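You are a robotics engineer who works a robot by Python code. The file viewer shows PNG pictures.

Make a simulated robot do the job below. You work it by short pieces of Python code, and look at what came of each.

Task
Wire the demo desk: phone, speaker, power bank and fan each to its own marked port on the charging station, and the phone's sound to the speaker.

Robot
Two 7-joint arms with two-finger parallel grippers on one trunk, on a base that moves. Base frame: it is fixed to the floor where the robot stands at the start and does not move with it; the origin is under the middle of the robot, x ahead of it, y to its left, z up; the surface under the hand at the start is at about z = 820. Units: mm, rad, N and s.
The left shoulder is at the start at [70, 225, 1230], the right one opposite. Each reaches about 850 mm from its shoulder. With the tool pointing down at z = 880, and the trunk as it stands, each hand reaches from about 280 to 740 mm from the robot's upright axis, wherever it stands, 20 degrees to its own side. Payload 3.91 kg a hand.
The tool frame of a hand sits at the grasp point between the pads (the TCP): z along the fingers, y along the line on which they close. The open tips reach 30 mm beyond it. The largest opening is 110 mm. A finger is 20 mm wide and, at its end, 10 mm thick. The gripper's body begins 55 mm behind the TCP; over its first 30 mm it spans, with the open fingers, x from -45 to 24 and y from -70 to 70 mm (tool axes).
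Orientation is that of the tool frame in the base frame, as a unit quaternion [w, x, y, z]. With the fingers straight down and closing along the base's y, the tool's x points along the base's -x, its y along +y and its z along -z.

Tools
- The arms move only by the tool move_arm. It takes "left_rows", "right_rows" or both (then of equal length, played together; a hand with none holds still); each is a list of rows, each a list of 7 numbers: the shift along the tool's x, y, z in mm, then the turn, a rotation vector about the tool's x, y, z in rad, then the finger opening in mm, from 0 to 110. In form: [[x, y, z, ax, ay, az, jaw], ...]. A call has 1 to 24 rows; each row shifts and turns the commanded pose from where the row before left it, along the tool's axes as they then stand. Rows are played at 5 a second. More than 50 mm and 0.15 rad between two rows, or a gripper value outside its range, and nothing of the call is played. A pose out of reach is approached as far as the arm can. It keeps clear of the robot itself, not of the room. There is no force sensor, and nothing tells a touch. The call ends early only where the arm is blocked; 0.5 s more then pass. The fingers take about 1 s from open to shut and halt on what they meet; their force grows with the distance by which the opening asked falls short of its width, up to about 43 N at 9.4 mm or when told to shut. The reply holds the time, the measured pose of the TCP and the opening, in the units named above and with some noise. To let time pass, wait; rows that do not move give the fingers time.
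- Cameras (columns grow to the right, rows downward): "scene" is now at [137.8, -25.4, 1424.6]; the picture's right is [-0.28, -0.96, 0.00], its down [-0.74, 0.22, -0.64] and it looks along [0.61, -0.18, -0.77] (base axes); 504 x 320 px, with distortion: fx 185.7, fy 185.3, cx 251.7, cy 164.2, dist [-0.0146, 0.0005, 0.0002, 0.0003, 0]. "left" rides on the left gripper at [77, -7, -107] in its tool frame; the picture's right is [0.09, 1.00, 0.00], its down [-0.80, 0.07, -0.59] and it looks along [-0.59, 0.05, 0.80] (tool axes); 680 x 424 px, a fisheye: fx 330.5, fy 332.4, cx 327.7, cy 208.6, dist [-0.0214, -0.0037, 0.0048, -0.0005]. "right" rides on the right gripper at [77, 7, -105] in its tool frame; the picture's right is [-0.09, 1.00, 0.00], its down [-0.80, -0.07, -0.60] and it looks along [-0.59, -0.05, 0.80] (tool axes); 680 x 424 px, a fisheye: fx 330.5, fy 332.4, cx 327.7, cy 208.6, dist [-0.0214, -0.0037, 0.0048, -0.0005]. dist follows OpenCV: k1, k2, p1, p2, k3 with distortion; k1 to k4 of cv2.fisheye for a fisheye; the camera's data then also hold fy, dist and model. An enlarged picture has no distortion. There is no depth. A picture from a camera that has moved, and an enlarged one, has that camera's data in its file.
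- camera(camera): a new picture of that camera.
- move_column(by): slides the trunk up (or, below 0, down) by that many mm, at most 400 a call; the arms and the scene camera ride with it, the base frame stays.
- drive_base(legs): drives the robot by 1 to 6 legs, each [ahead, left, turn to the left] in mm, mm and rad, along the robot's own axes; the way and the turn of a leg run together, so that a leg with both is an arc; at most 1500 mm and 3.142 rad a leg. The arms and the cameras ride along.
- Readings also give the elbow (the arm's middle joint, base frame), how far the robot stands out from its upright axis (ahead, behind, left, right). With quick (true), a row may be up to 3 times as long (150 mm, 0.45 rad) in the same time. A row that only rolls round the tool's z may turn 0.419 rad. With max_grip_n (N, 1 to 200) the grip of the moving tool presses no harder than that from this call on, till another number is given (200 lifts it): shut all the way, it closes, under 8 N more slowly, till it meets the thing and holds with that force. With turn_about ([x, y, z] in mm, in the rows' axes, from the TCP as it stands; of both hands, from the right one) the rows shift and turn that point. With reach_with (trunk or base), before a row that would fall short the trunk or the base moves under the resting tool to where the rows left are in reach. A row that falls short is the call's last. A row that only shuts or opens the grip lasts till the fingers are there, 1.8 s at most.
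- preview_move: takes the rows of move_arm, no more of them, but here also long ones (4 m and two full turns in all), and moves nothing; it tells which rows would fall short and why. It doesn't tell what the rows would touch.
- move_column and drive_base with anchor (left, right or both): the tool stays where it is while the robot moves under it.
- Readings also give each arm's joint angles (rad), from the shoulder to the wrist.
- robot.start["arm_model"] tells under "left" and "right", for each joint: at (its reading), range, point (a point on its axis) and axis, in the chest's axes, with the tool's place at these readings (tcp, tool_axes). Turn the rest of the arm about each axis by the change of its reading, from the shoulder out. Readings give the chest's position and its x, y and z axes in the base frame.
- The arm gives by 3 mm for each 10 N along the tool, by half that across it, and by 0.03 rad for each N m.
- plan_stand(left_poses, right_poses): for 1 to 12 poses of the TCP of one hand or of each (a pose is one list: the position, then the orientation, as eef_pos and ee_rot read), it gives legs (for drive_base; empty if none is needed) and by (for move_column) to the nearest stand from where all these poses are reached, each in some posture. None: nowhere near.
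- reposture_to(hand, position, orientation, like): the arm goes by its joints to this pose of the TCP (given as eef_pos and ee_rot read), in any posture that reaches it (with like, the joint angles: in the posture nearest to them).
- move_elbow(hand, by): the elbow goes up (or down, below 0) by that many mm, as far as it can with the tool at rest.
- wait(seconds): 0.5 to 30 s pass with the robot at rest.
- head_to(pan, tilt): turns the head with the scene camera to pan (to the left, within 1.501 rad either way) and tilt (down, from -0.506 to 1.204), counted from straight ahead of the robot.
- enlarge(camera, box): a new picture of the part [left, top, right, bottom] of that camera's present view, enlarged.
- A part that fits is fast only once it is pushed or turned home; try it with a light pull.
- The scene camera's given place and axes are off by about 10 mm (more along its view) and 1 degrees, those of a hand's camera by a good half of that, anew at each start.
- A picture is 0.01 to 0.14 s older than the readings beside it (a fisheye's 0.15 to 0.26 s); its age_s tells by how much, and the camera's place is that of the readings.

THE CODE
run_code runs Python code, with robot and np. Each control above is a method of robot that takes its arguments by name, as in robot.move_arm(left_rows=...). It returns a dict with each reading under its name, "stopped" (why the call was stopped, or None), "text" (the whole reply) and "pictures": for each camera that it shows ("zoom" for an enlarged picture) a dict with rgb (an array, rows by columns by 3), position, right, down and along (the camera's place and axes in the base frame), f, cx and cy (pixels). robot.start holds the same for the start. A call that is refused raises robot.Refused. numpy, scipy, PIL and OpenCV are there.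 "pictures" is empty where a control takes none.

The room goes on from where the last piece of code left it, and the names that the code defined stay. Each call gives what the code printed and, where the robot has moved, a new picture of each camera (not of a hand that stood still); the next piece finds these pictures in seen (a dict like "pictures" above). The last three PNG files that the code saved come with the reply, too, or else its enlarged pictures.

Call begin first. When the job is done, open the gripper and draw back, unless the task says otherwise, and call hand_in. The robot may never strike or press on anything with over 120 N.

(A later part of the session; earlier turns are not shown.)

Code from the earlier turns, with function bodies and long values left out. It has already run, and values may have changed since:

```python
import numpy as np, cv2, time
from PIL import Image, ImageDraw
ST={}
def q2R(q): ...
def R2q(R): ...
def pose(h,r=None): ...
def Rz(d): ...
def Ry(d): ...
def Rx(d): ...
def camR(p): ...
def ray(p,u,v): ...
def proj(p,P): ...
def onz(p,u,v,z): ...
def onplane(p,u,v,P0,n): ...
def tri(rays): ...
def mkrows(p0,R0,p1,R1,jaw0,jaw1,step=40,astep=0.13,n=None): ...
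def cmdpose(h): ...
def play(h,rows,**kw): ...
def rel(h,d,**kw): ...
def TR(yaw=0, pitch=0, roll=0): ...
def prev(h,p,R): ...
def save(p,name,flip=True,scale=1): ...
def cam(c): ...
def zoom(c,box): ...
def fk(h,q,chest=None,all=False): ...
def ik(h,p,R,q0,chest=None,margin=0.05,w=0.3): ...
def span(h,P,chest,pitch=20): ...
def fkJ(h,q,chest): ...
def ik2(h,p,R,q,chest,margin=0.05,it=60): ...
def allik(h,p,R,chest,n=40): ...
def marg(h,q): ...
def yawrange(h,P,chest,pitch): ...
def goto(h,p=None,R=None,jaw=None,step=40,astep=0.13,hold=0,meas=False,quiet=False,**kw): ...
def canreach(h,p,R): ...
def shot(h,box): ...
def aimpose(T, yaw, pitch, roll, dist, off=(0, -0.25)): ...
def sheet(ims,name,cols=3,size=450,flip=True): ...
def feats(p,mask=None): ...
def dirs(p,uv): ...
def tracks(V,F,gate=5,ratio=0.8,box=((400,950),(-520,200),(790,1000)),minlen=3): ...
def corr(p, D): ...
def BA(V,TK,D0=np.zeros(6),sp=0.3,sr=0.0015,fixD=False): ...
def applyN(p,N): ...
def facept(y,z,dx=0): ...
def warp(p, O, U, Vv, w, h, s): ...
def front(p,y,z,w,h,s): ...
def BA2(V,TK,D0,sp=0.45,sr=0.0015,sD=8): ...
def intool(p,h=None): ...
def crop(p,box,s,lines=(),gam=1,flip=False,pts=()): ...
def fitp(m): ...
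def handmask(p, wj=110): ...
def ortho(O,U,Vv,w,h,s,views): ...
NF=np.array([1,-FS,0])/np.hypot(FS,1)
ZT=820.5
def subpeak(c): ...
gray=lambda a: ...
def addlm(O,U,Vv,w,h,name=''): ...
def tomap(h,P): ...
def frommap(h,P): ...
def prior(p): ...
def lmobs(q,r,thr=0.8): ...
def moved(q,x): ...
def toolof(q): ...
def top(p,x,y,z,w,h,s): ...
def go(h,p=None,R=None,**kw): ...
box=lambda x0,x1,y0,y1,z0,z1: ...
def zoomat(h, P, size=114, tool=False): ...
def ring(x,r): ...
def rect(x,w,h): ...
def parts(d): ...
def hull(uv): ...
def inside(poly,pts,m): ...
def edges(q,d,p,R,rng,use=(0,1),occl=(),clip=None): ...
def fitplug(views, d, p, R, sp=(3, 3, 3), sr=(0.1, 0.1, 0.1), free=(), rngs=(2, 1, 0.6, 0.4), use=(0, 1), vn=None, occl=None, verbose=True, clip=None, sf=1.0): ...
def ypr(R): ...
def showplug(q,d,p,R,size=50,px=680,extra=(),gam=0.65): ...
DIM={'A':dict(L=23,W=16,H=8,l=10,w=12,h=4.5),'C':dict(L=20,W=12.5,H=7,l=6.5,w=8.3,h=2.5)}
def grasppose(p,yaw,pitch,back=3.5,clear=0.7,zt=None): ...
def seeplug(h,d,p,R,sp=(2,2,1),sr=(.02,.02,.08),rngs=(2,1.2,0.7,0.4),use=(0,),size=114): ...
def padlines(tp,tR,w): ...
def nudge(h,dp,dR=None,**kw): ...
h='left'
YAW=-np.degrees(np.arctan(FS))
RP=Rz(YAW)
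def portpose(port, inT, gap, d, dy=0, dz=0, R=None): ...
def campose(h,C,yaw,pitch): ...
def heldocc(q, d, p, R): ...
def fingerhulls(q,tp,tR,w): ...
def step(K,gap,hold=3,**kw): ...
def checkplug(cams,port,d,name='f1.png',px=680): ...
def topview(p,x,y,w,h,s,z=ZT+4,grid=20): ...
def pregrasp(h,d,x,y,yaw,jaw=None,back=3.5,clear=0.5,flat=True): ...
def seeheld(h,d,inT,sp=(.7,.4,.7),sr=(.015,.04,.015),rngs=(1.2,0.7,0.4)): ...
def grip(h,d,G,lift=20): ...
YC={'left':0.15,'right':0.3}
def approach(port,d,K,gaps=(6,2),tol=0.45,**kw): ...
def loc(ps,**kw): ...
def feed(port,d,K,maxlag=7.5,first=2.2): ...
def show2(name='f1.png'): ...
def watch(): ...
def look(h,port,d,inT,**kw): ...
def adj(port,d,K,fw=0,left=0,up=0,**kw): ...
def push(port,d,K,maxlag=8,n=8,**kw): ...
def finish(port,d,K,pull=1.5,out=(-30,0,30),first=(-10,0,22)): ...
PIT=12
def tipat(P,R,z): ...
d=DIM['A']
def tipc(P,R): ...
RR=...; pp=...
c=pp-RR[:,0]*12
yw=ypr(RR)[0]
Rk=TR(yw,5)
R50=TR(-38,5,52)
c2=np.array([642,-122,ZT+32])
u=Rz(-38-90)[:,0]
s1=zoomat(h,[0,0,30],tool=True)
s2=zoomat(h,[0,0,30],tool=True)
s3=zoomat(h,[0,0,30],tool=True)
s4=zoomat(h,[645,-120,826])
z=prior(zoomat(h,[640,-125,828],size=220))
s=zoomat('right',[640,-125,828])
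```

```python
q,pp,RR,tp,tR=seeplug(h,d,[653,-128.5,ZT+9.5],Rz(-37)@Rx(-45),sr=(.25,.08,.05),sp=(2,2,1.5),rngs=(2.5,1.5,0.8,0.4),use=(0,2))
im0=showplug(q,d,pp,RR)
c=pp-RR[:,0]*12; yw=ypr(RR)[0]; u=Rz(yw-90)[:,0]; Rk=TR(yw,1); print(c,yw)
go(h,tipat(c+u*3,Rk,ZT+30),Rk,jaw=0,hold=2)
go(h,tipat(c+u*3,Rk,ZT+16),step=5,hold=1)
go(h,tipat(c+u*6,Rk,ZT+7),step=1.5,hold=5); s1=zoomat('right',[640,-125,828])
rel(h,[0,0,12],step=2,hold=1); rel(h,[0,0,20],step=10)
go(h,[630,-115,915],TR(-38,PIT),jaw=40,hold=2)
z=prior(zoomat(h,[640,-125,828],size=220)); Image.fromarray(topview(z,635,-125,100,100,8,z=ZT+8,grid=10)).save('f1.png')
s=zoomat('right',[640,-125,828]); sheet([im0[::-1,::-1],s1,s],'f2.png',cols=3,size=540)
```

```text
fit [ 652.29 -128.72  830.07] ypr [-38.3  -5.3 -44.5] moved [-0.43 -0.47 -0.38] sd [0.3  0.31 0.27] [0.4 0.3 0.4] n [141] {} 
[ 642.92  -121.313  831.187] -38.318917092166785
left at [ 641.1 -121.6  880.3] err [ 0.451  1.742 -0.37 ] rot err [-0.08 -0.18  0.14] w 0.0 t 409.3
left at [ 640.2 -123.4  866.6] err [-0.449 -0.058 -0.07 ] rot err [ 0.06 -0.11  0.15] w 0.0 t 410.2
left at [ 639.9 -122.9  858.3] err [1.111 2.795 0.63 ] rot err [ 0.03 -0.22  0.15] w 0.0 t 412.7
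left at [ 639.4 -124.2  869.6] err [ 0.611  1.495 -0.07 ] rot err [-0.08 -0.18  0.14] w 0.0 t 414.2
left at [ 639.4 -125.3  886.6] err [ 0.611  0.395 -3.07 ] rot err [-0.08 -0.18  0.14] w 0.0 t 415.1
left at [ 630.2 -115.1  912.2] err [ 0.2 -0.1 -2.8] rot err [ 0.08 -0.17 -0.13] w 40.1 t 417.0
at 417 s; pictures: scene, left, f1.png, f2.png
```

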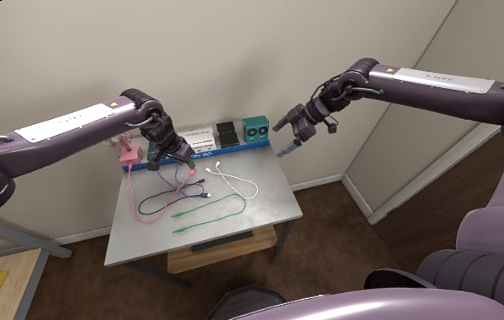

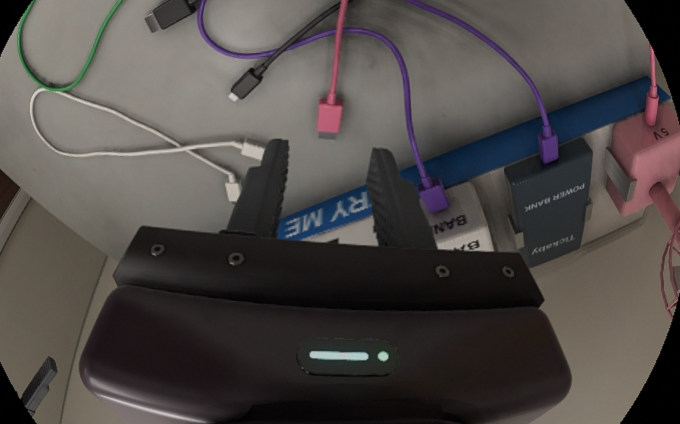

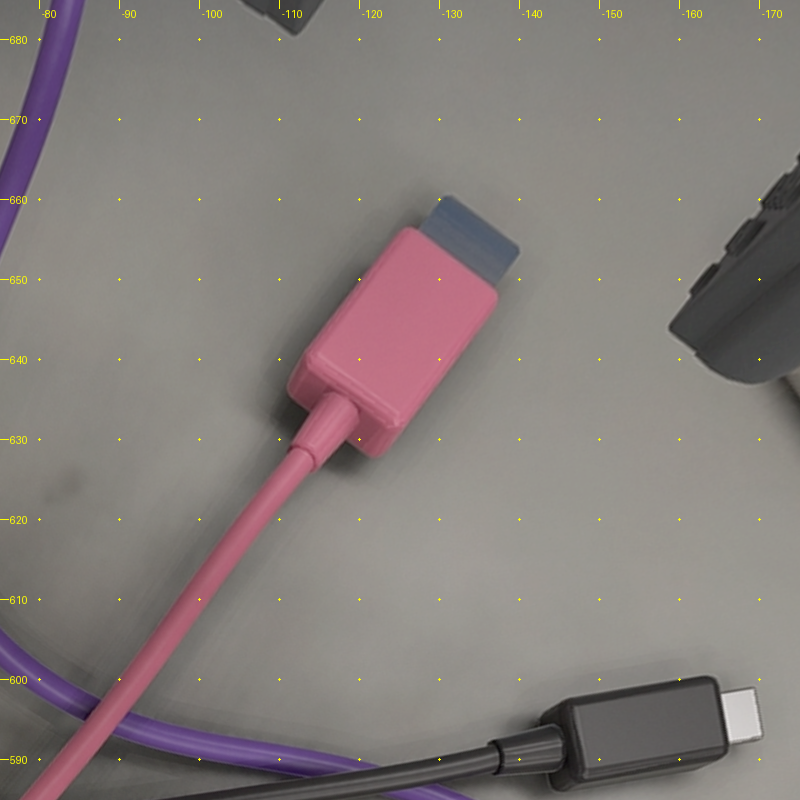

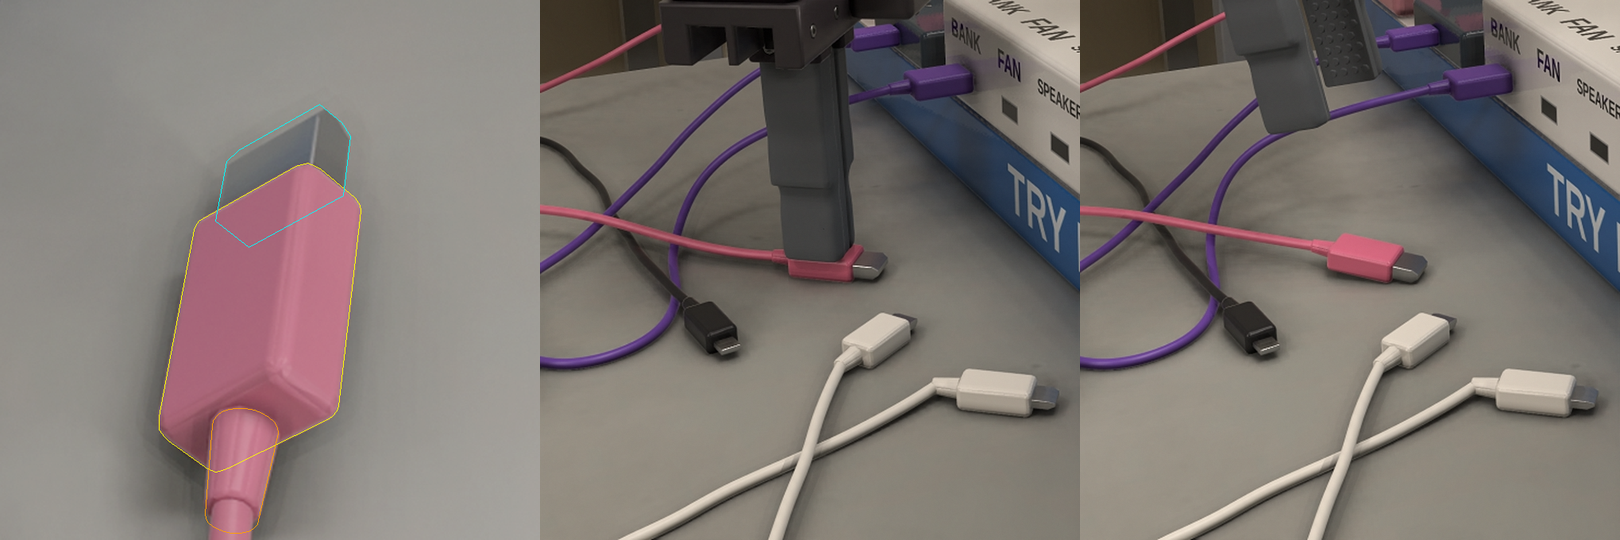

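```python
G=pregrasp(h,d,651.5,-131.5,-38,flat=False,clear=0)
```

```text
fit [ 652.64 -131.8   825.21] ypr [-37.3  -6.    0.1] moved [1.09 0.46 0.06] sd [0.31 0.04 0.41] [0.5 0.5 0.1] n [154] {} 
left at [ 637.  -121.8  863.1] err [-0.107 -1.812 -3.387] rot err [ 0.15 -0.05 -0.03] w 28.1 t 418.0
fit [ 650.88 -131.01  825.96] ypr [-37.2  -6.4  -0. ] moved [-1.95 -0.44  0.54] sd [0.3  0.04 0.25] [0.4 0.4 0.1] n [140] {} 
left at [ 638.9 -119.4  856.6] err [ 2.787 -1.771 -2.956] rot err [ 0.29 -0.1  -0.08] w 28.1 t 418.6
fit [ 650.99 -130.86  824.6 ] ypr [-37.3  -6.9   0.1] moved [ 0.15  0.19 -1.35] sd [0.29 0.04 0.23] [0.4 0.3 0.1] n [142] {} 
to go [-1.57 -0.13 -3.88] [-0.1 -0.   0.1]
at 419 s; pictures: scene, left, f1.png
```

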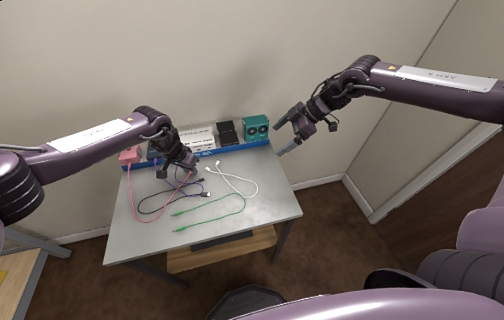

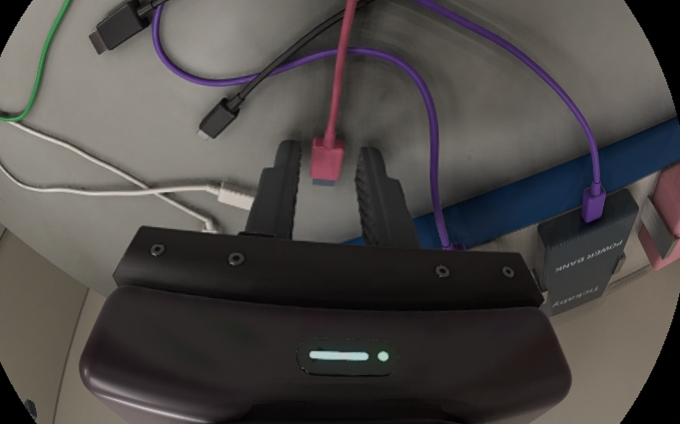

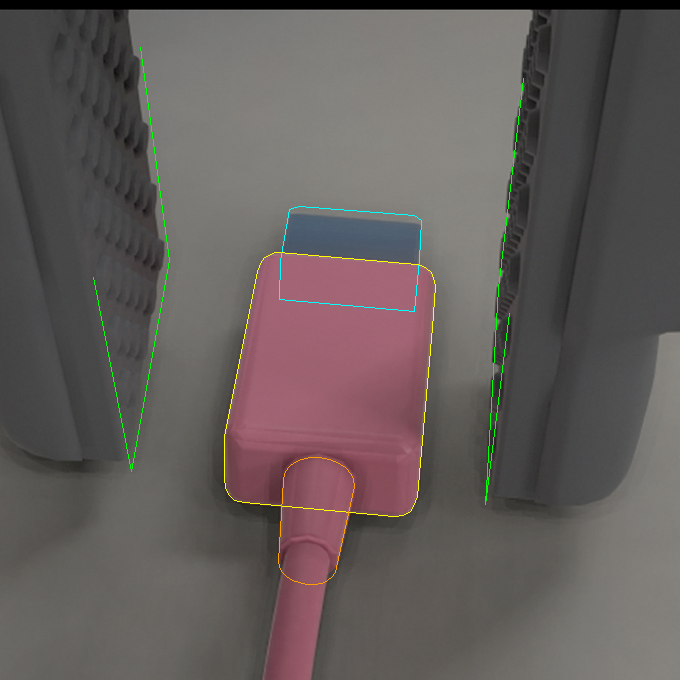

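```python
def grip(h,d,G,lift=20):
    nudge(h,G['dp'],step=5,hold=2)
    q,pp,RR,tp,tR=seeplug(h,d,G['p'],G['R'],sr=G['sr'],use=(0,2))
    gp,gR=grasppose(pp,ypr(RR)[0],PIT,G['back'],G['clear'],pp[2]-d['H']/2); print('to go',(gp-tp).round(2))
    if np.linalg.norm(gp-tp)>0.9:
        nudge(h,gp-tp,hold=2); q,pp,RR,tp,tR=seeplug(h,d,pp,RR,sr=G['sr'],use=(0,2))
    p=tR.T@(pp-tp); p[1]=YC[h]; print('in tool',p); pit=ypr(RR)[1]
    go(h,jaw=0,hold=2); rel(h,[0,0,lift],step=10,hold=1)
    q2,inT=seeheld(h,d,(p,TR(0,PIT-pit).T))
    Image.fromarray(np.hstack([showplug(q,d,pp,RR,size=56),showplug(q2,d,*inT,size=56)])).save('f1.png')
    return inT
PIT=6
gp,gR=grasppose(G['p'],-37.3,PIT,3.5,0,G['p'][2]-d['H']/2)
go(h,gp+[0,0,5],gR,hold=2)
q,pp,RR,tp,tR=seeplug(h,d,G['p'],G['R'],sr=G['sr'],use=(0,2))
gp,gR=grasppose(pp,ypr(RR)[0],PIT,3.5,0,pp[2]-d['H']/2); G.update(p=pp,R=RR,dp=gp-tp)
inT=grip(h,d,G)
PIT=round(PIT-ypr(TR(0,PIT)@inT[1])[1]); print('pitch',PIT)
p1,R1=portpose('sFAN',inT,14,d,R=TR(YAW,PIT)); print(p1)
go(h,p1+[-22,0,0],TR(-10,PIT),step=15,astep=0.1,quiet=True)
go(h,p1,R1,step=12,hold=2); print(ST['left_joint angles'])
p,R=campose('right',[618,-385,945],90,45)
go('right',jaw=0,quiet=True); go('right',p+[-20,-30,40],R,quiet=True); go('right',p,R,hold=3)
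K=look(h,'sFAN',d,inT,name='f2.png')
```

```text
left at [ 639.4 -119.6  853.2] err [ 1.595  1.211 -3.132] rot err [-0.44 -0.14 -0.09] w 28.1 t 419.5
fit [ 650.95 -130.98  825.48] ypr [-37.3  -6.6   0.1] moved [-0.06 -0.12  0.88] sd [0.27 0.03 0.24] [0.4 0.4 0.1] n [145] {} 
left at [ 639.8 -120.9  852.4] err [ 2.834  0.128 -2.184] rot err [-0.33 -0.18 -0.09] w 28.1 t 420.2
fit [ 651.1  -131.66  825.05] ypr [-37.3  -6.7   0.1] moved [ 0.57 -0.45 -0.37] sd [0.27 0.03 0.23] [0.4 0.4 0.1] n [147] {} 
to go [ 0.21  0.21 -0.95]
left at [ 639.8 -121.1  852.4] err [ 2.625 -0.278 -1.234] rot err [-0.33 -0.18 -0.09] w 28.1 t 420.9
fit [ 651.04 -131.81  824.91] ypr [-37.3  -6.7   0. ] moved [ 0.06 -0.16 -0.13] sd [0.26 0.03 0.23] [0.4 0.4 0.1] n [152] {} 
in tool [-13.424   0.15   29.445]
left at [ 640.  -120.8  852.5] err [ 2.825  0.022 -1.134] rot err [-0.34 -0.18  0.02] w 14.1 t 422.1
left at [ 636.4 -120.9  870.9] err [-0.775 -0.078 -2.734] rot err [-0.34 -0.18  0.02] w 14.1 t 422.9
held [-13.13   0.07  29.27] ypr rel [ 0.2 -8.8  0.2]
pitch 15
[ 671.797 -124.296  894.079]
left at [ 670.7 -123.7  894.1] err [-1.097  0.596  0.021] rot err [-0.17  0.18 -0.01] w 14.1 t 425.5
[1.51, 0.178, -1.758, 0.916, -1.175, -0.099, 2.293]
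right at [ 629.9 -242.4  922.8] err [ 1.349 -1.708  0.693] rot err [ 0.08  0.06 -0.15] w 0.1 t 430.9
tip-port (in,left,up) [-13.24   0.45  -0.66] plug ypr [-0.2  1.3  0.1] in tool [-13.85   0.04  29.83] [-0.1  1.5  0.4] tcp-read [ 0.9 -0.1  0.6]
at 431 s; pictures: scene, right, left, f1.png, f2.png
```

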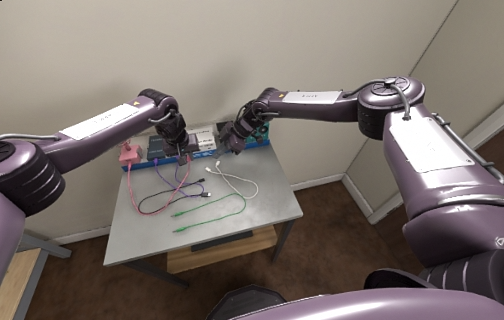

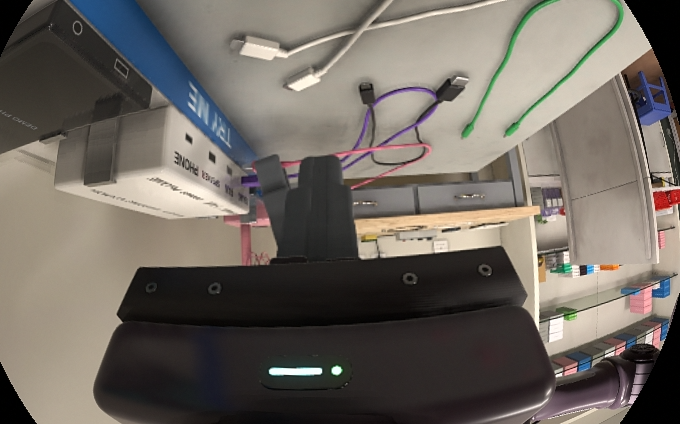

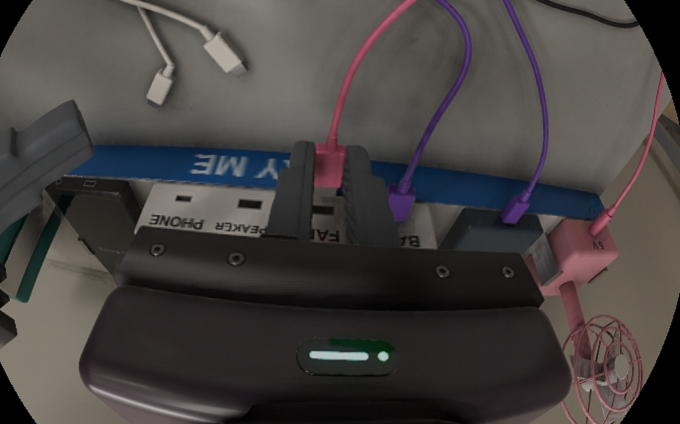

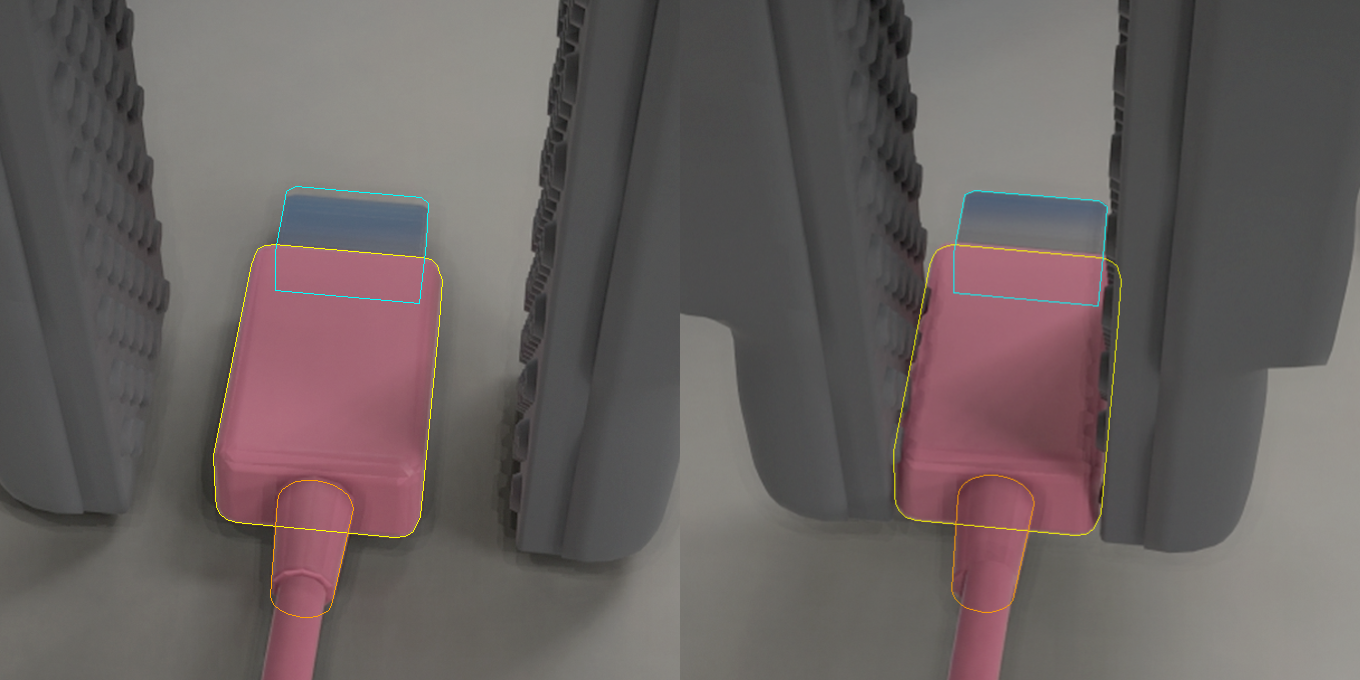

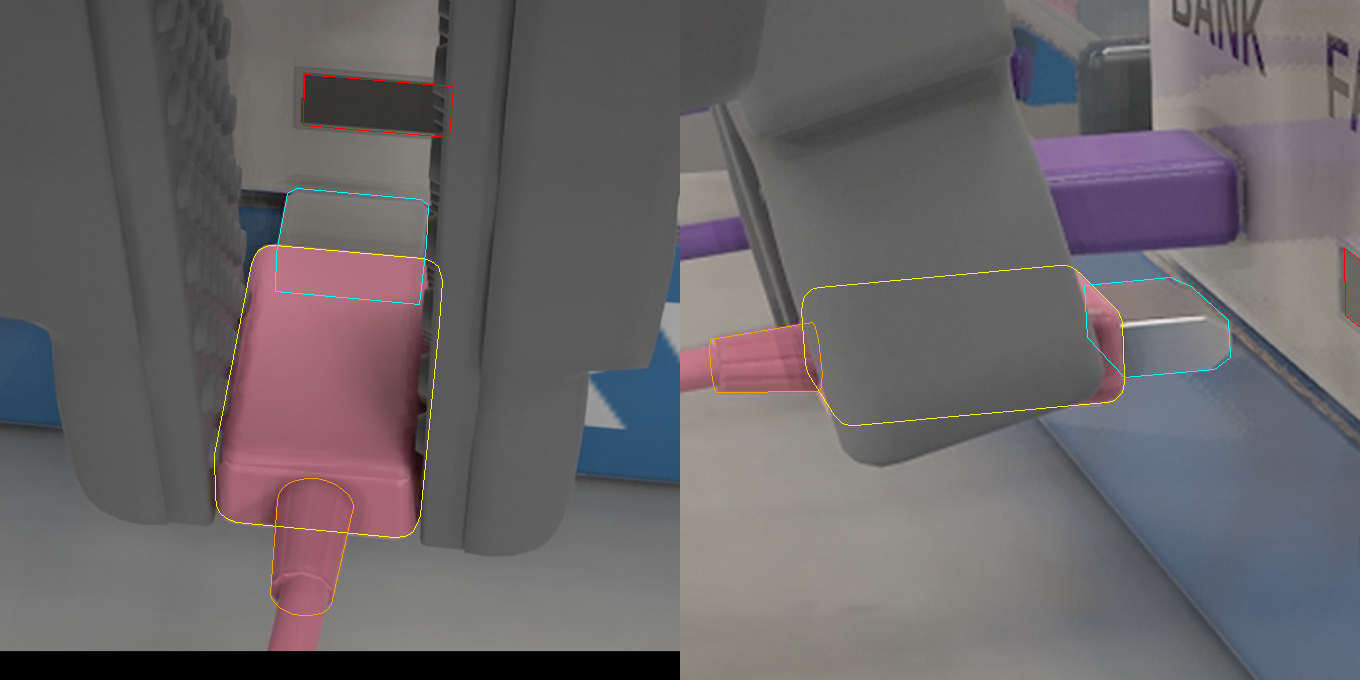

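```python
def level(K,target=0.3):
    y,p,r=ypr(K['R'])-[YAW,0,0]; c=K['p']+K['R'][:,0]*d['l']
    dR=Rz(-y if abs(y)>0.7 else 0)@RP@Ry(p-target)@RP.T
    nudge(h,dR@(K['tp']-c)+c-K['tp'],dR,step=3,astep=0.04,hold=1,quiet=True)
def enter(port,d,K,first=2.2):
    x0=K['err'][0]; c0=cmdpose(h)[0].copy(); comp=np.tan(np.radians(PIT))*0.9*1.2
    K=dict(K); K['err']=K['err']-[0,0,0.2+comp*0.5]
    step(K,-first,step=1.5,quiet=True); K=look(h,port,d,K['inT'],clip=0.3)
    K['lag']=(cmdpose(h)[0]-c0)@NF-(K['err'][0]-x0); K['comp']=comp; print('  lag',round(K['lag'],2)); return K
level(K); PIT=14
K=approach('sFAN',d,K,tol=0.55)
K=enter('sFAN',d,K)
if K['err'][0]>0.35: K=push('sFAN',d,K,maxlag=7)
```

```text
step [ 7.23 -0.62  0.66]
tip-port (in,left,up) [-5.08 -0.13 -0.55] plug ypr [0.1 0.  0.2] in tool [-13.69   0.07  30.11] [0.  0.  0.2] tcp-read [ 0.4 -1.3  0.4]
step [3.08 0.06 0.55]
tip-port (in,left,up) [-2.14 -0.22 -0.5 ] plug ypr [0.2 0.  0.1] in tool [-13.63   0.07  30.06] [0.  0.  0.2] tcp-read [1.  0.3 0.8]
step [4.34 0.12 0.83]
tip-port (in,left,up) [0.78 0.46 0.81] plug ypr [-0.   1.   0.7] in tool [-13.76   0.01  29.58] [-0.2  1.1  0.8] tcp-read [-0.1  0.7 -0.1]
  lag 1.42
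tip-port (in,left,up) [1.98 0.69 0.94] plug ypr [-0.   0.9  0.8] in tool [-13.74  -0.    29.49] [-0.2  1.3  0.8] tcp-read [-0.2  0.2  1.1]
  lag 3.22 arm err [-1.9  0.7 -2.8]
tip-port (in,left,up) [3.32 0.41 0.97] plug ypr [-0.1  0.5  0.7] in tool [-13.72  -0.01  29.47] [-0.2  1.4  0.7] tcp-read [0.1 0.8 0.8]
  lag 4.88 arm err [-3.7 -0.  -2.7]
tip-port (in,left,up) [7.4  0.33 0.95] plug ypr [0.  0.3 0.5] in tool [-13.73   0.03  29.45] [-0.2  1.4  0.5] tcp-read [ 1.  -0.1  0.2]
  lag 3.8 arm err [-3.4  0.5 -2.3]
tip-port (in,left,up) [8.72 0.31 0.88] plug ypr [-0.   0.2  0.5] in tool [-13.7    0.03  29.5 ] [-0.1  1.2  0.5] tcp-read [-0.2 -0.8  0.3]
  lag 4.88 arm err [-3.3  1.3 -2.1]
tip-port (in,left,up) [8.91 0.35 0.78] plug ypr [0.1 0.  0.5] in tool [-13.76   0.06  29.57] [-0.1  1.3  0.4] tcp-read [-0.2 -0.8  0.2]
  lag 6.69 arm err [-5.1  1.3 -2.2]
at 440 s; pictures: scene, left, f1.png
```

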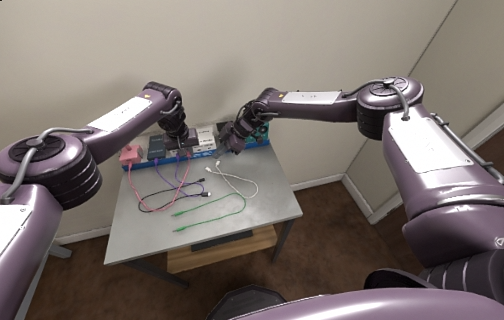

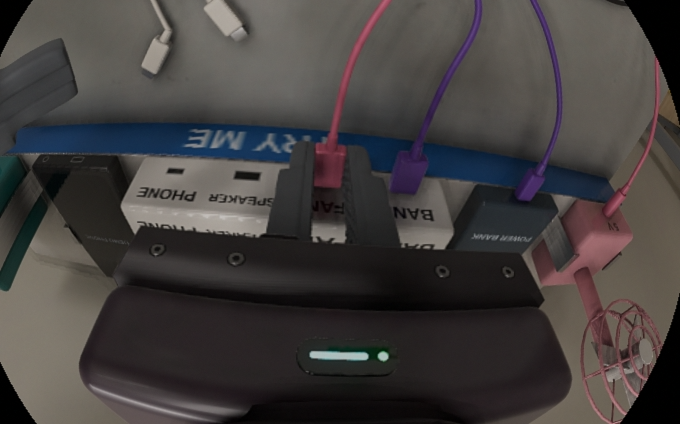

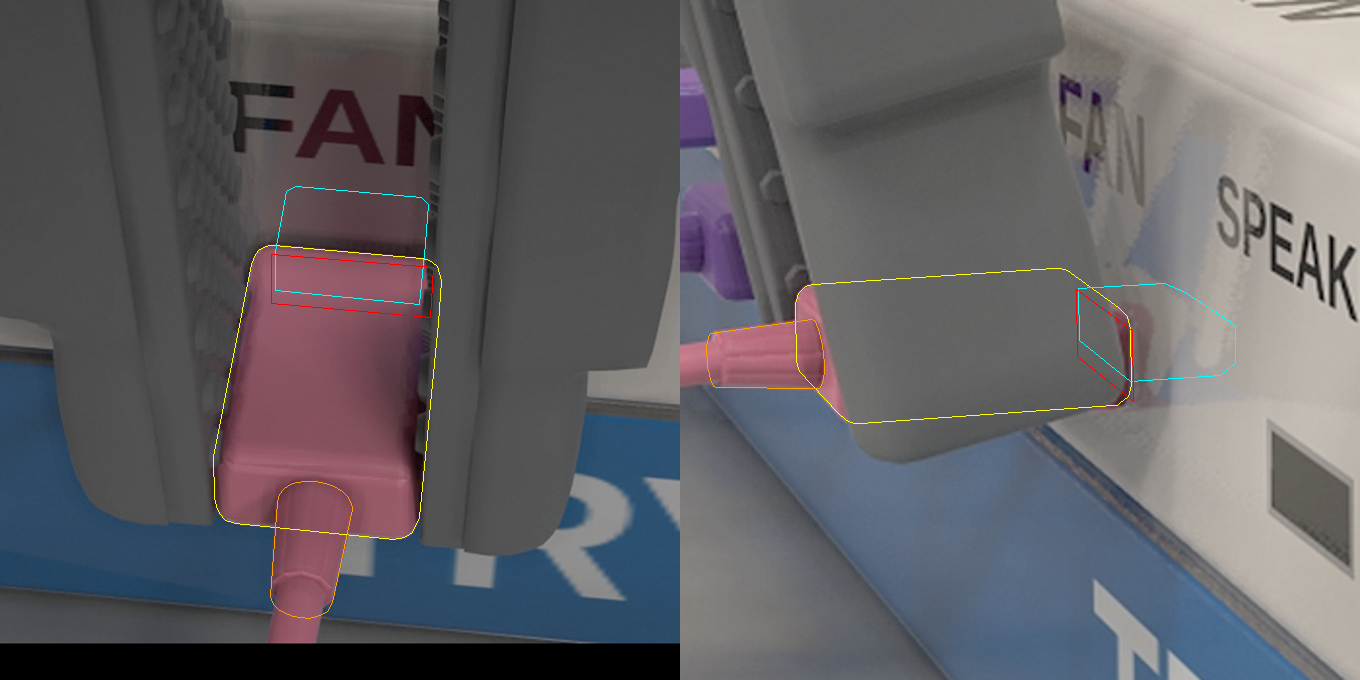

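```python
vs=finish('sFAN',d,K)
```

```text
left at [ 692.7 -123.4  895.2] err [ 0.59   1.458 -1.175] rot err [-0.1  -0.26  0.23] w 14.1 t 442.7
tip-port (in,left,up) [8.86 0.32 0.92] plug ypr [0.  1.5 0.4] in tool [-13.74   0.04  29.56] [-0.2  1.3  0.4] tcp-read [ 1.6 -1.   0. ]
came out by 0.05
left at [ 653.9 -124.7  948.1] err [-0.21   0.203 -0.275] rot err [-0.09 -0.04  0.11] w 26.4 t 447.2
sFAN body front to face (in,left,up) [0.   0.26 0.45] ypr [0.1 0.5 1. ]
at 447 s; pictures: scene, left, f1.png
```

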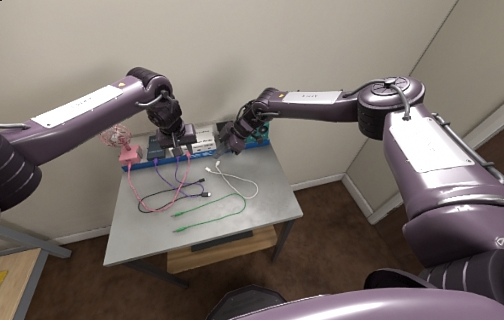

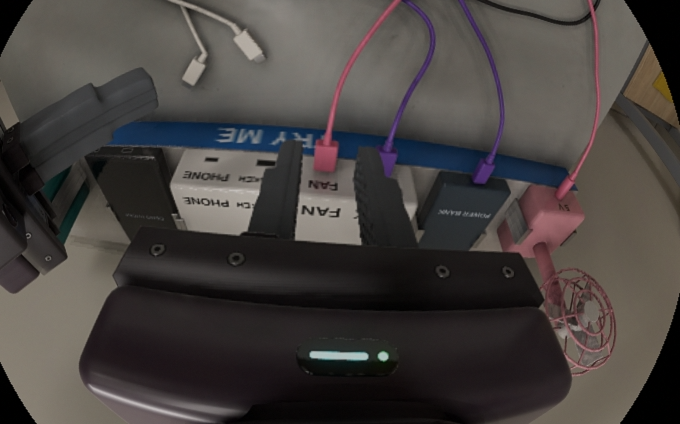

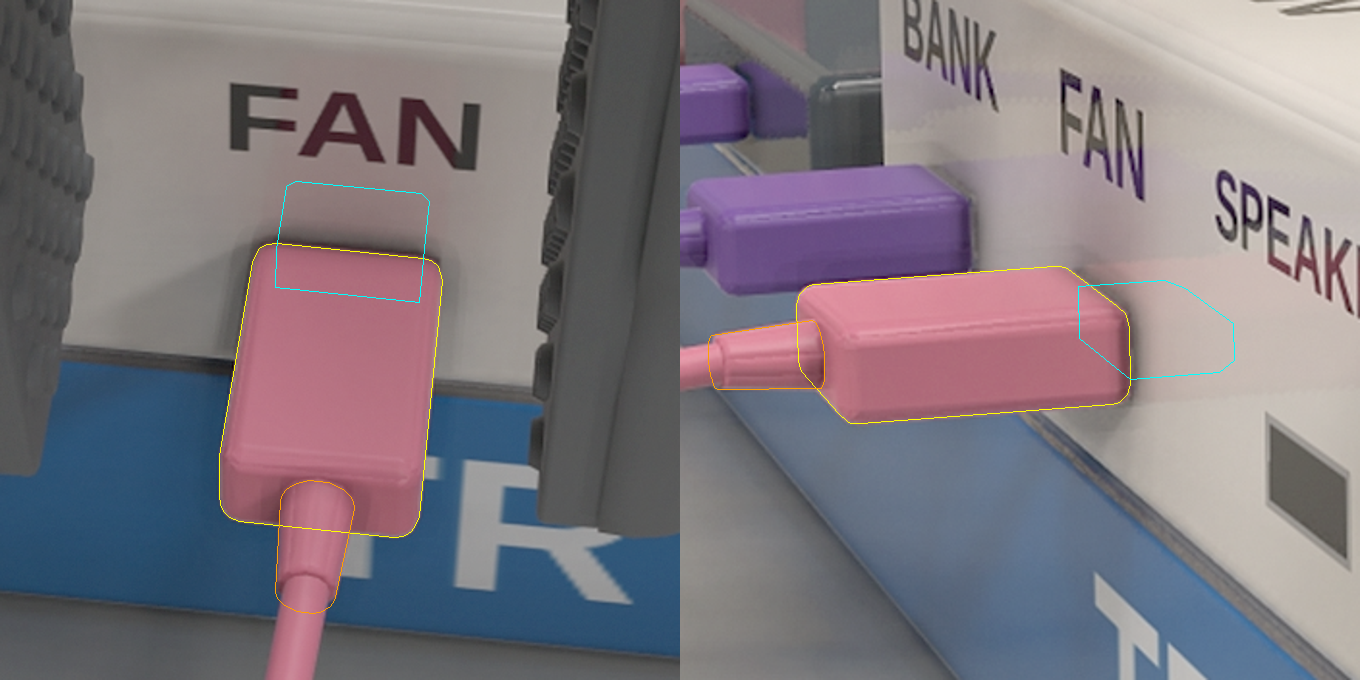

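```python
PIT=12; h='right'; d=DIM['C']
go('left',[620,-40,980],TR(-50,30),jaw=0,quiet=True)
p,R=campose('left',[615,40,960],-90,45); go('left',p,R)
go('right',[620,-215,930],TR(55,25),quiet=True)
go('right',[625,-188,905],TR(36,PIT),jaw=30,hold=2); print(ST['right_joint angles'])
z=prior(zoomat(h,[645,-205,826],size=220)); Image.fromarray(topview(z,640,-205,110,90,8,z=ZT+7.6,grid=10)).save('f1.png')
```

```text
left at [ 626.2 -100.2  931.2] err [ 1.09  -0.83  -1.708] rot err [-0.41 -0.12  0.14] w 0.0 t 451.2
right at [ 623.5 -188.   907.2] err [-1.5  0.   2.2] rot err [-0.04  0.04 -0.04] w 29.6 t 454.3
[1.602, 0.063, -1.904, 1.023, -1.101, 0.117, 1.957]
at 454 s; pictures: scene, right, left, f1.png
```

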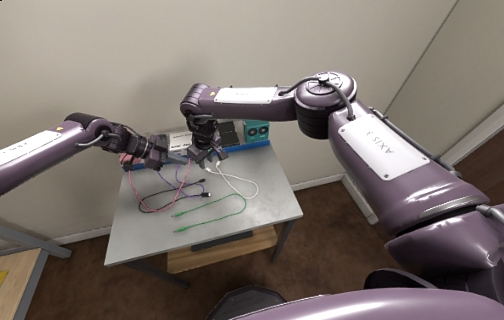

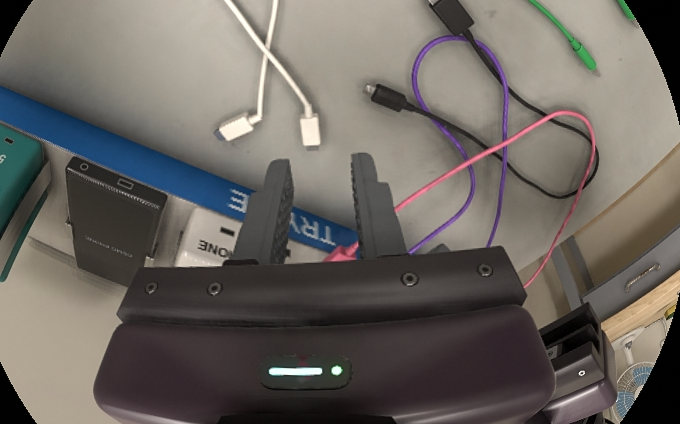

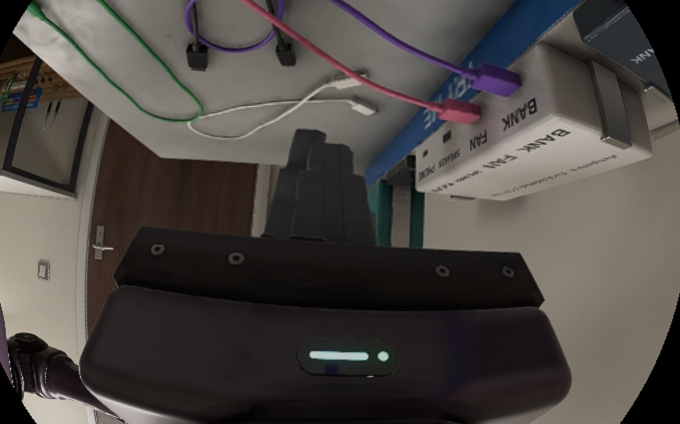

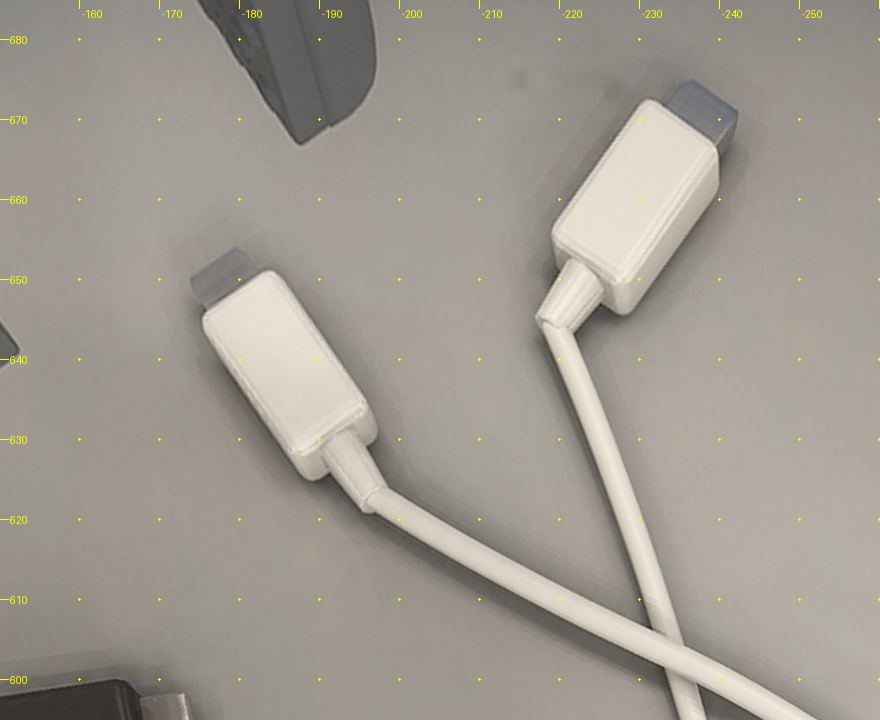

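```python
rel('left',[0,70,20],quiet=True)
G=pregrasp(h,d,649,-179.3,34,flat=False,clear=0)
```

```text
fit [ 649.52 -178.82  824.6 ] ypr [34.6  1.2 -0.3] moved [ 0.7   0.11 -0.2 ] sd [0.44 0.05 0.52] [0.8 0.9 0.2] n [137] {} 
right at [ 634.2 -189.3  865.7] err [ 0.749  0.597 -0.519] rot err [-0.2   0.15  0.27] w 25.1 t 457.0
fit [ 649.01 -178.58  824.72] ypr [34.4  1.3 -0.2] moved [-0.28  0.48  0.13] sd [0.37 0.04 0.38] [0.7 0.6 0.1] n [135] {} 
right at [ 630.1 -190.5  858.2] err [-1.799 -1.141  0.882] rot err [-0.02  0.23 -0.02] w 25.1 t 457.9
fit [ 648.97 -178.17  825.62] ypr [34.4  1.2 -0.1] moved [0.22 0.35 0.9 ] sd [0.38 0.04 0.36] [0.7 0.6 0.1] n [129] {} 
to go [ 2.34  0.72 -4.16] [-0.2 -0.1  0.3]
at 458 s; pictures: scene, right, left, f1.png
```

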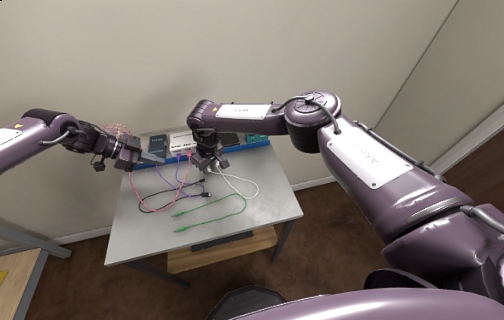

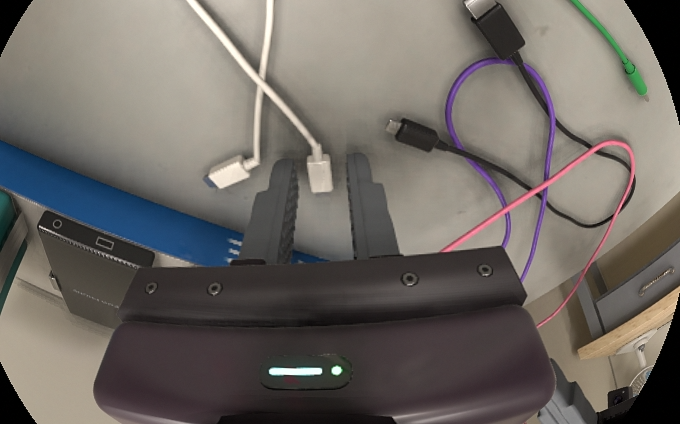

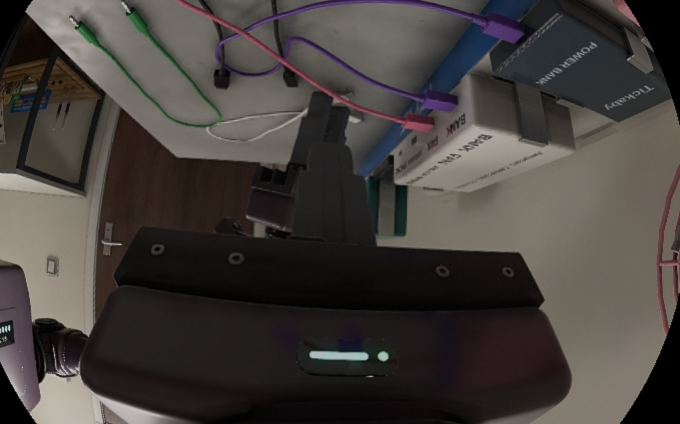

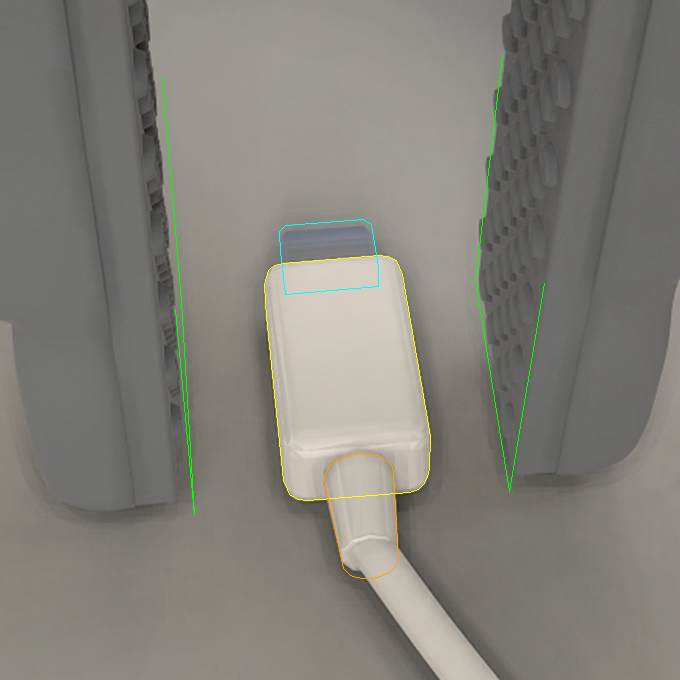

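```python
YC['right']=0.5
inT=grip(h,d,G)
p1,R1=portpose('phone',inT,14,d,R=TR(YAW,PIT)); print(p1)
go(h,[635,-225,892],TR(20,PIT),step=15,astep=0.1,quiet=True)
go(h,p1+[-15,5,0],TR(3,PIT),step=15,astep=0.1,quiet=True)
go(h,p1,R1,step=12,hold=2); print(ST['right_joint angles'])
p,R=campose('left',[614,-30,945],-90,45); go('left',p,R,hold=3)
K=look(h,'phone',d,inT,name='f2.png'); print([v['nlm'] for v in K['views']])
```

```text
right at [ 633.7 -189.6  852.8] err [-0.542 -0.96  -0.354] rot err [-0.03  0.22  0.08] w 25.1 t 458.6
fit [ 649.23 -177.59  826.4 ] ypr [34.5  1.3 -0.2] moved [0.55 0.34 0.77] sd [0.37 0.04 0.34] [0.6 0.6 0.1] n [130] {} 
to go [-0.98  0.99 -0.03]
right at [ 632.6 -189.4  853.3] err [-0.661 -1.748  0.173] rot err [-0.02  0.23 -0.02] w 25.1 t 459.3
fit [ 648.97 -178.37  825.37] ypr [34.5  0.9 -0.4] moved [-0.67 -0.49 -1.01] sd [0.37 0.04 0.34] [0.6 0.6 0.1] n [129] {} 
in tool [-12.709   0.5    31.074]
right at [ 630.8 -188.4  853.2] err [-2.461 -0.748  0.073] rot err [-0.18 -0.06  0.05] w 10.6 t 460.5
right at [ 632.9 -190.5  874.9] err [-0.361 -2.848  1.773] rot err [-0.17 -0.06 -0.05] w 10.6 t 461.3
held [-12.4    0.51  30.76] ypr rel [-0.1  0.5 -0.1]
[ 672.095 -287.404  890.517]
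right at [ 671.2 -286.7  892.3] err [-0.895  0.704  1.783] rot err [-0.08  0.18 -0.11] w 10.6 t 464.6
[1.539, 0.145, -1.847, 0.855, -1.182, 0.01, 2.342]
left at [ 625.8 -168.4  917.9] err [ 1.69   0.97  -0.008] rot err [-0.48 -0.13  0.32] w 0.0 t 466.0
tip-port (in,left,up) [-14.69  -0.29   0.53] plug ypr [-0.2 -0.7 -0.6] in tool [-12.6    0.48  31.66] [-0.1 -0.7 -0.6] tcp-read [ 0.1 -1.1 -0.8]
[17, 28]
at 466 s; pictures: scene, right, left, f1.png, f2.png
```

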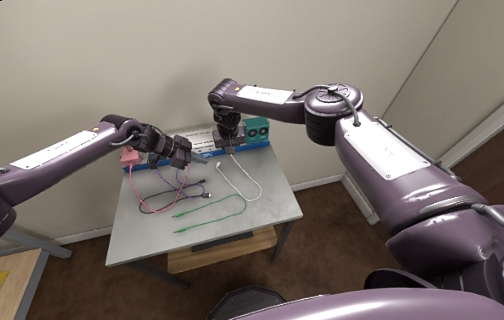

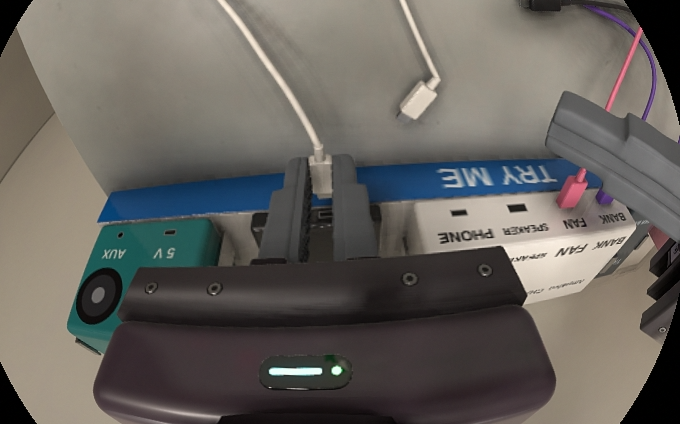

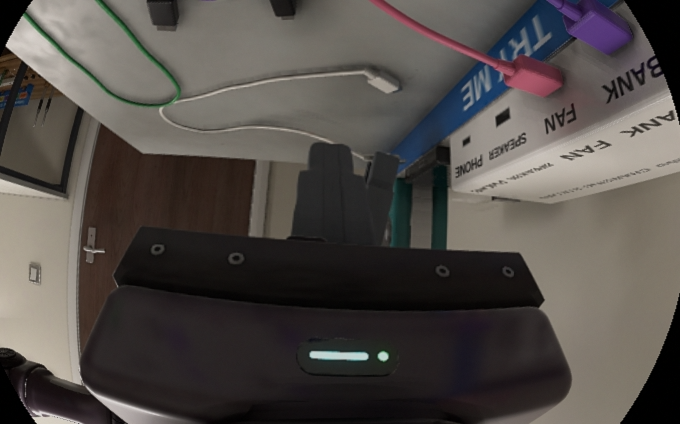

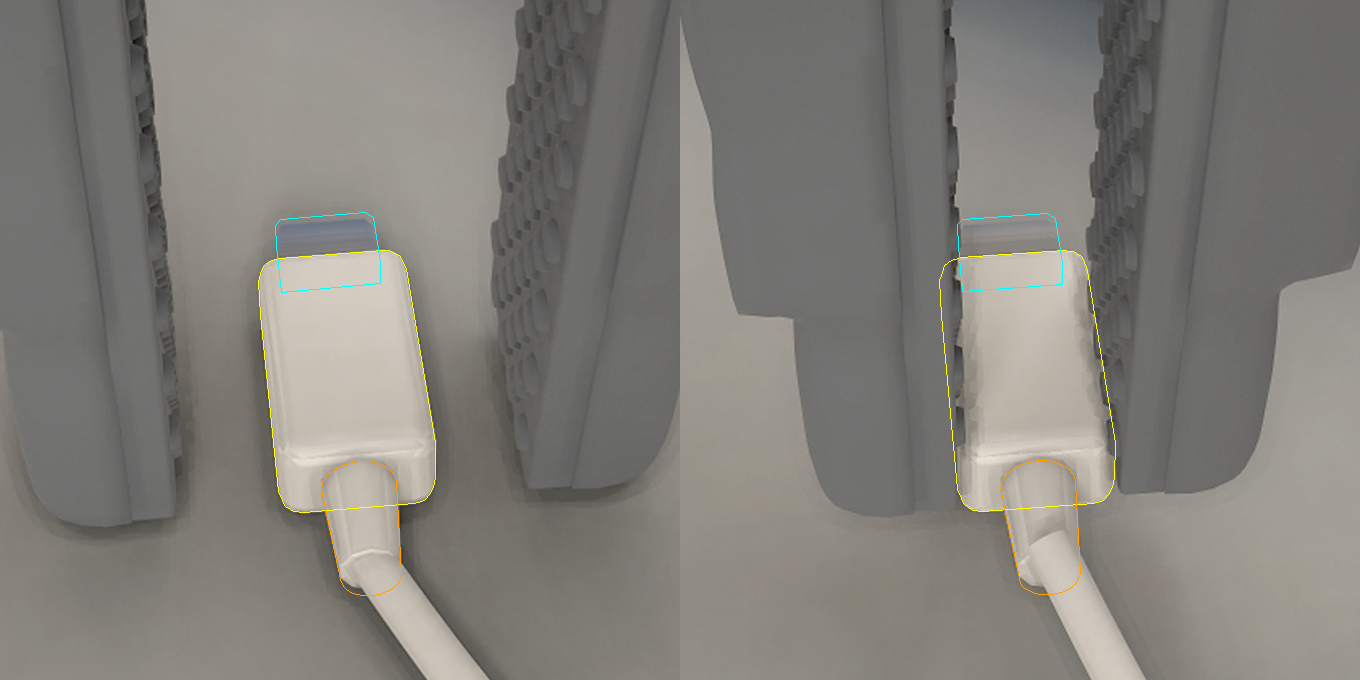

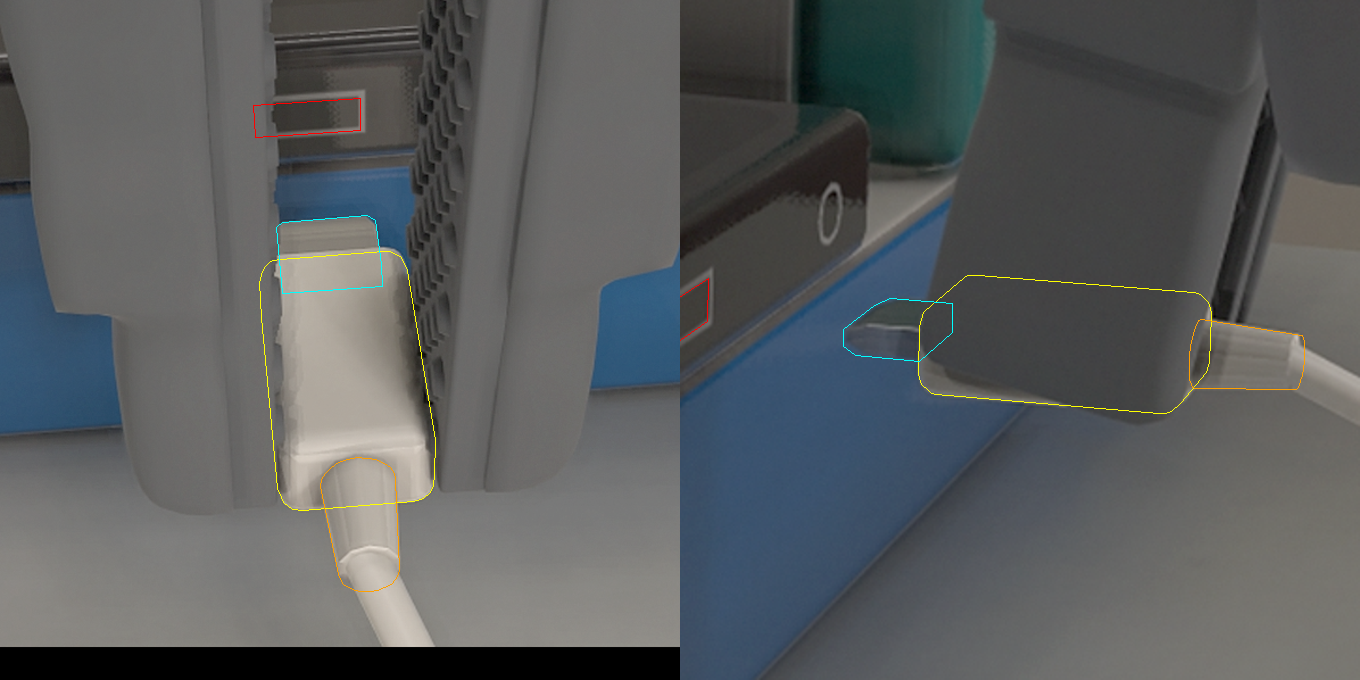

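```python
level(K)
K=approach('phone',d,K,tol=0.55)
K=enter('phone',d,K)
if K['err'][0]>0.35: K=push('phone',d,K,maxlag=7.5)
```

```text
step [ 8.7   0.1  -0.53]
tip-port (in,left,up) [-4.78 -1.88  0.1 ] plug ypr [-0.2  0.2 -0.8] in tool [-12.63   0.45  31.77] [-0.1 -0.9 -0.9] tcp-read [ 0.1 -0.9 -0.1]
step [ 2.82  1.81 -0.1 ]
tip-port (in,left,up) [-1.66  0.73 -0.08] plug ypr [-0.2  0.2 -1.1] in tool [-12.6    0.45  31.72] [-0.1 -0.8 -1.2] tcp-read [ 0.6 -1.6 -1.3]
step [-0.02 -0.73  0.08]
tip-port (in,left,up) [-1.98 -0.07  0.07] plug ypr [-0.2  0.2 -1.2] in tool [-12.61   0.43  31.73] [-0.1 -0.8 -1.3] tcp-read [ 1.2 -1.1 -0.6]
step [ 4.18 -0.02  0.24]
tip-port (in,left,up) [1.1  0.19 0.37] plug ypr [-0.1  0.7 -2.1] in tool [-12.78   0.5   31.51] [-0.  -0.4 -2.1] tcp-read [ 0.9 -1.  -0.6]
  lag 1.1
tip-port (in,left,up) [1.84 0.13 0.42] plug ypr [ 0.1  0.5 -2.9] in tool [-12.75   0.48  31.48] [ 0.  -0.1 -2.8] tcp-read [ 1.7 -0.1 -0. ]
  lag 3.36 arm err [-4.8 -1.2  1.3]
tip-port (in,left,up) [3.15 0.04 0.5 ] plug ypr [-0.1  0.4 -2.9] in tool [-12.72   0.48  31.39] [-0.1 -0.  -2.8] tcp-read [0.8 0.3 0.1]
  lag 5.05 arm err [-5.5 -1.5  0.7]
tip-port (in,left,up) [6.91 0.24 0.41] plug ypr [ 0.2  0.1 -3.2] in tool [-12.73   0.59  31.46] [ 0.2 -0.2 -3. ] tcp-read [-0.1 -0.7  0.5]
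  lag 4.29 arm err [-3.8 -0.6  0.1]
tip-port (in,left,up) [7.01 0.31 0.4 ] plug ypr [ 0.3 -0.  -3.3] in tool [-12.74   0.66  31.47] [ 0.3 -0.2 -3.2] tcp-read [-0.2 -0.7  0.5]
  lag 6.19 arm err [-5.6 -0.5  0.4]
at 475 s; pictures: scene, right, f1.png
```

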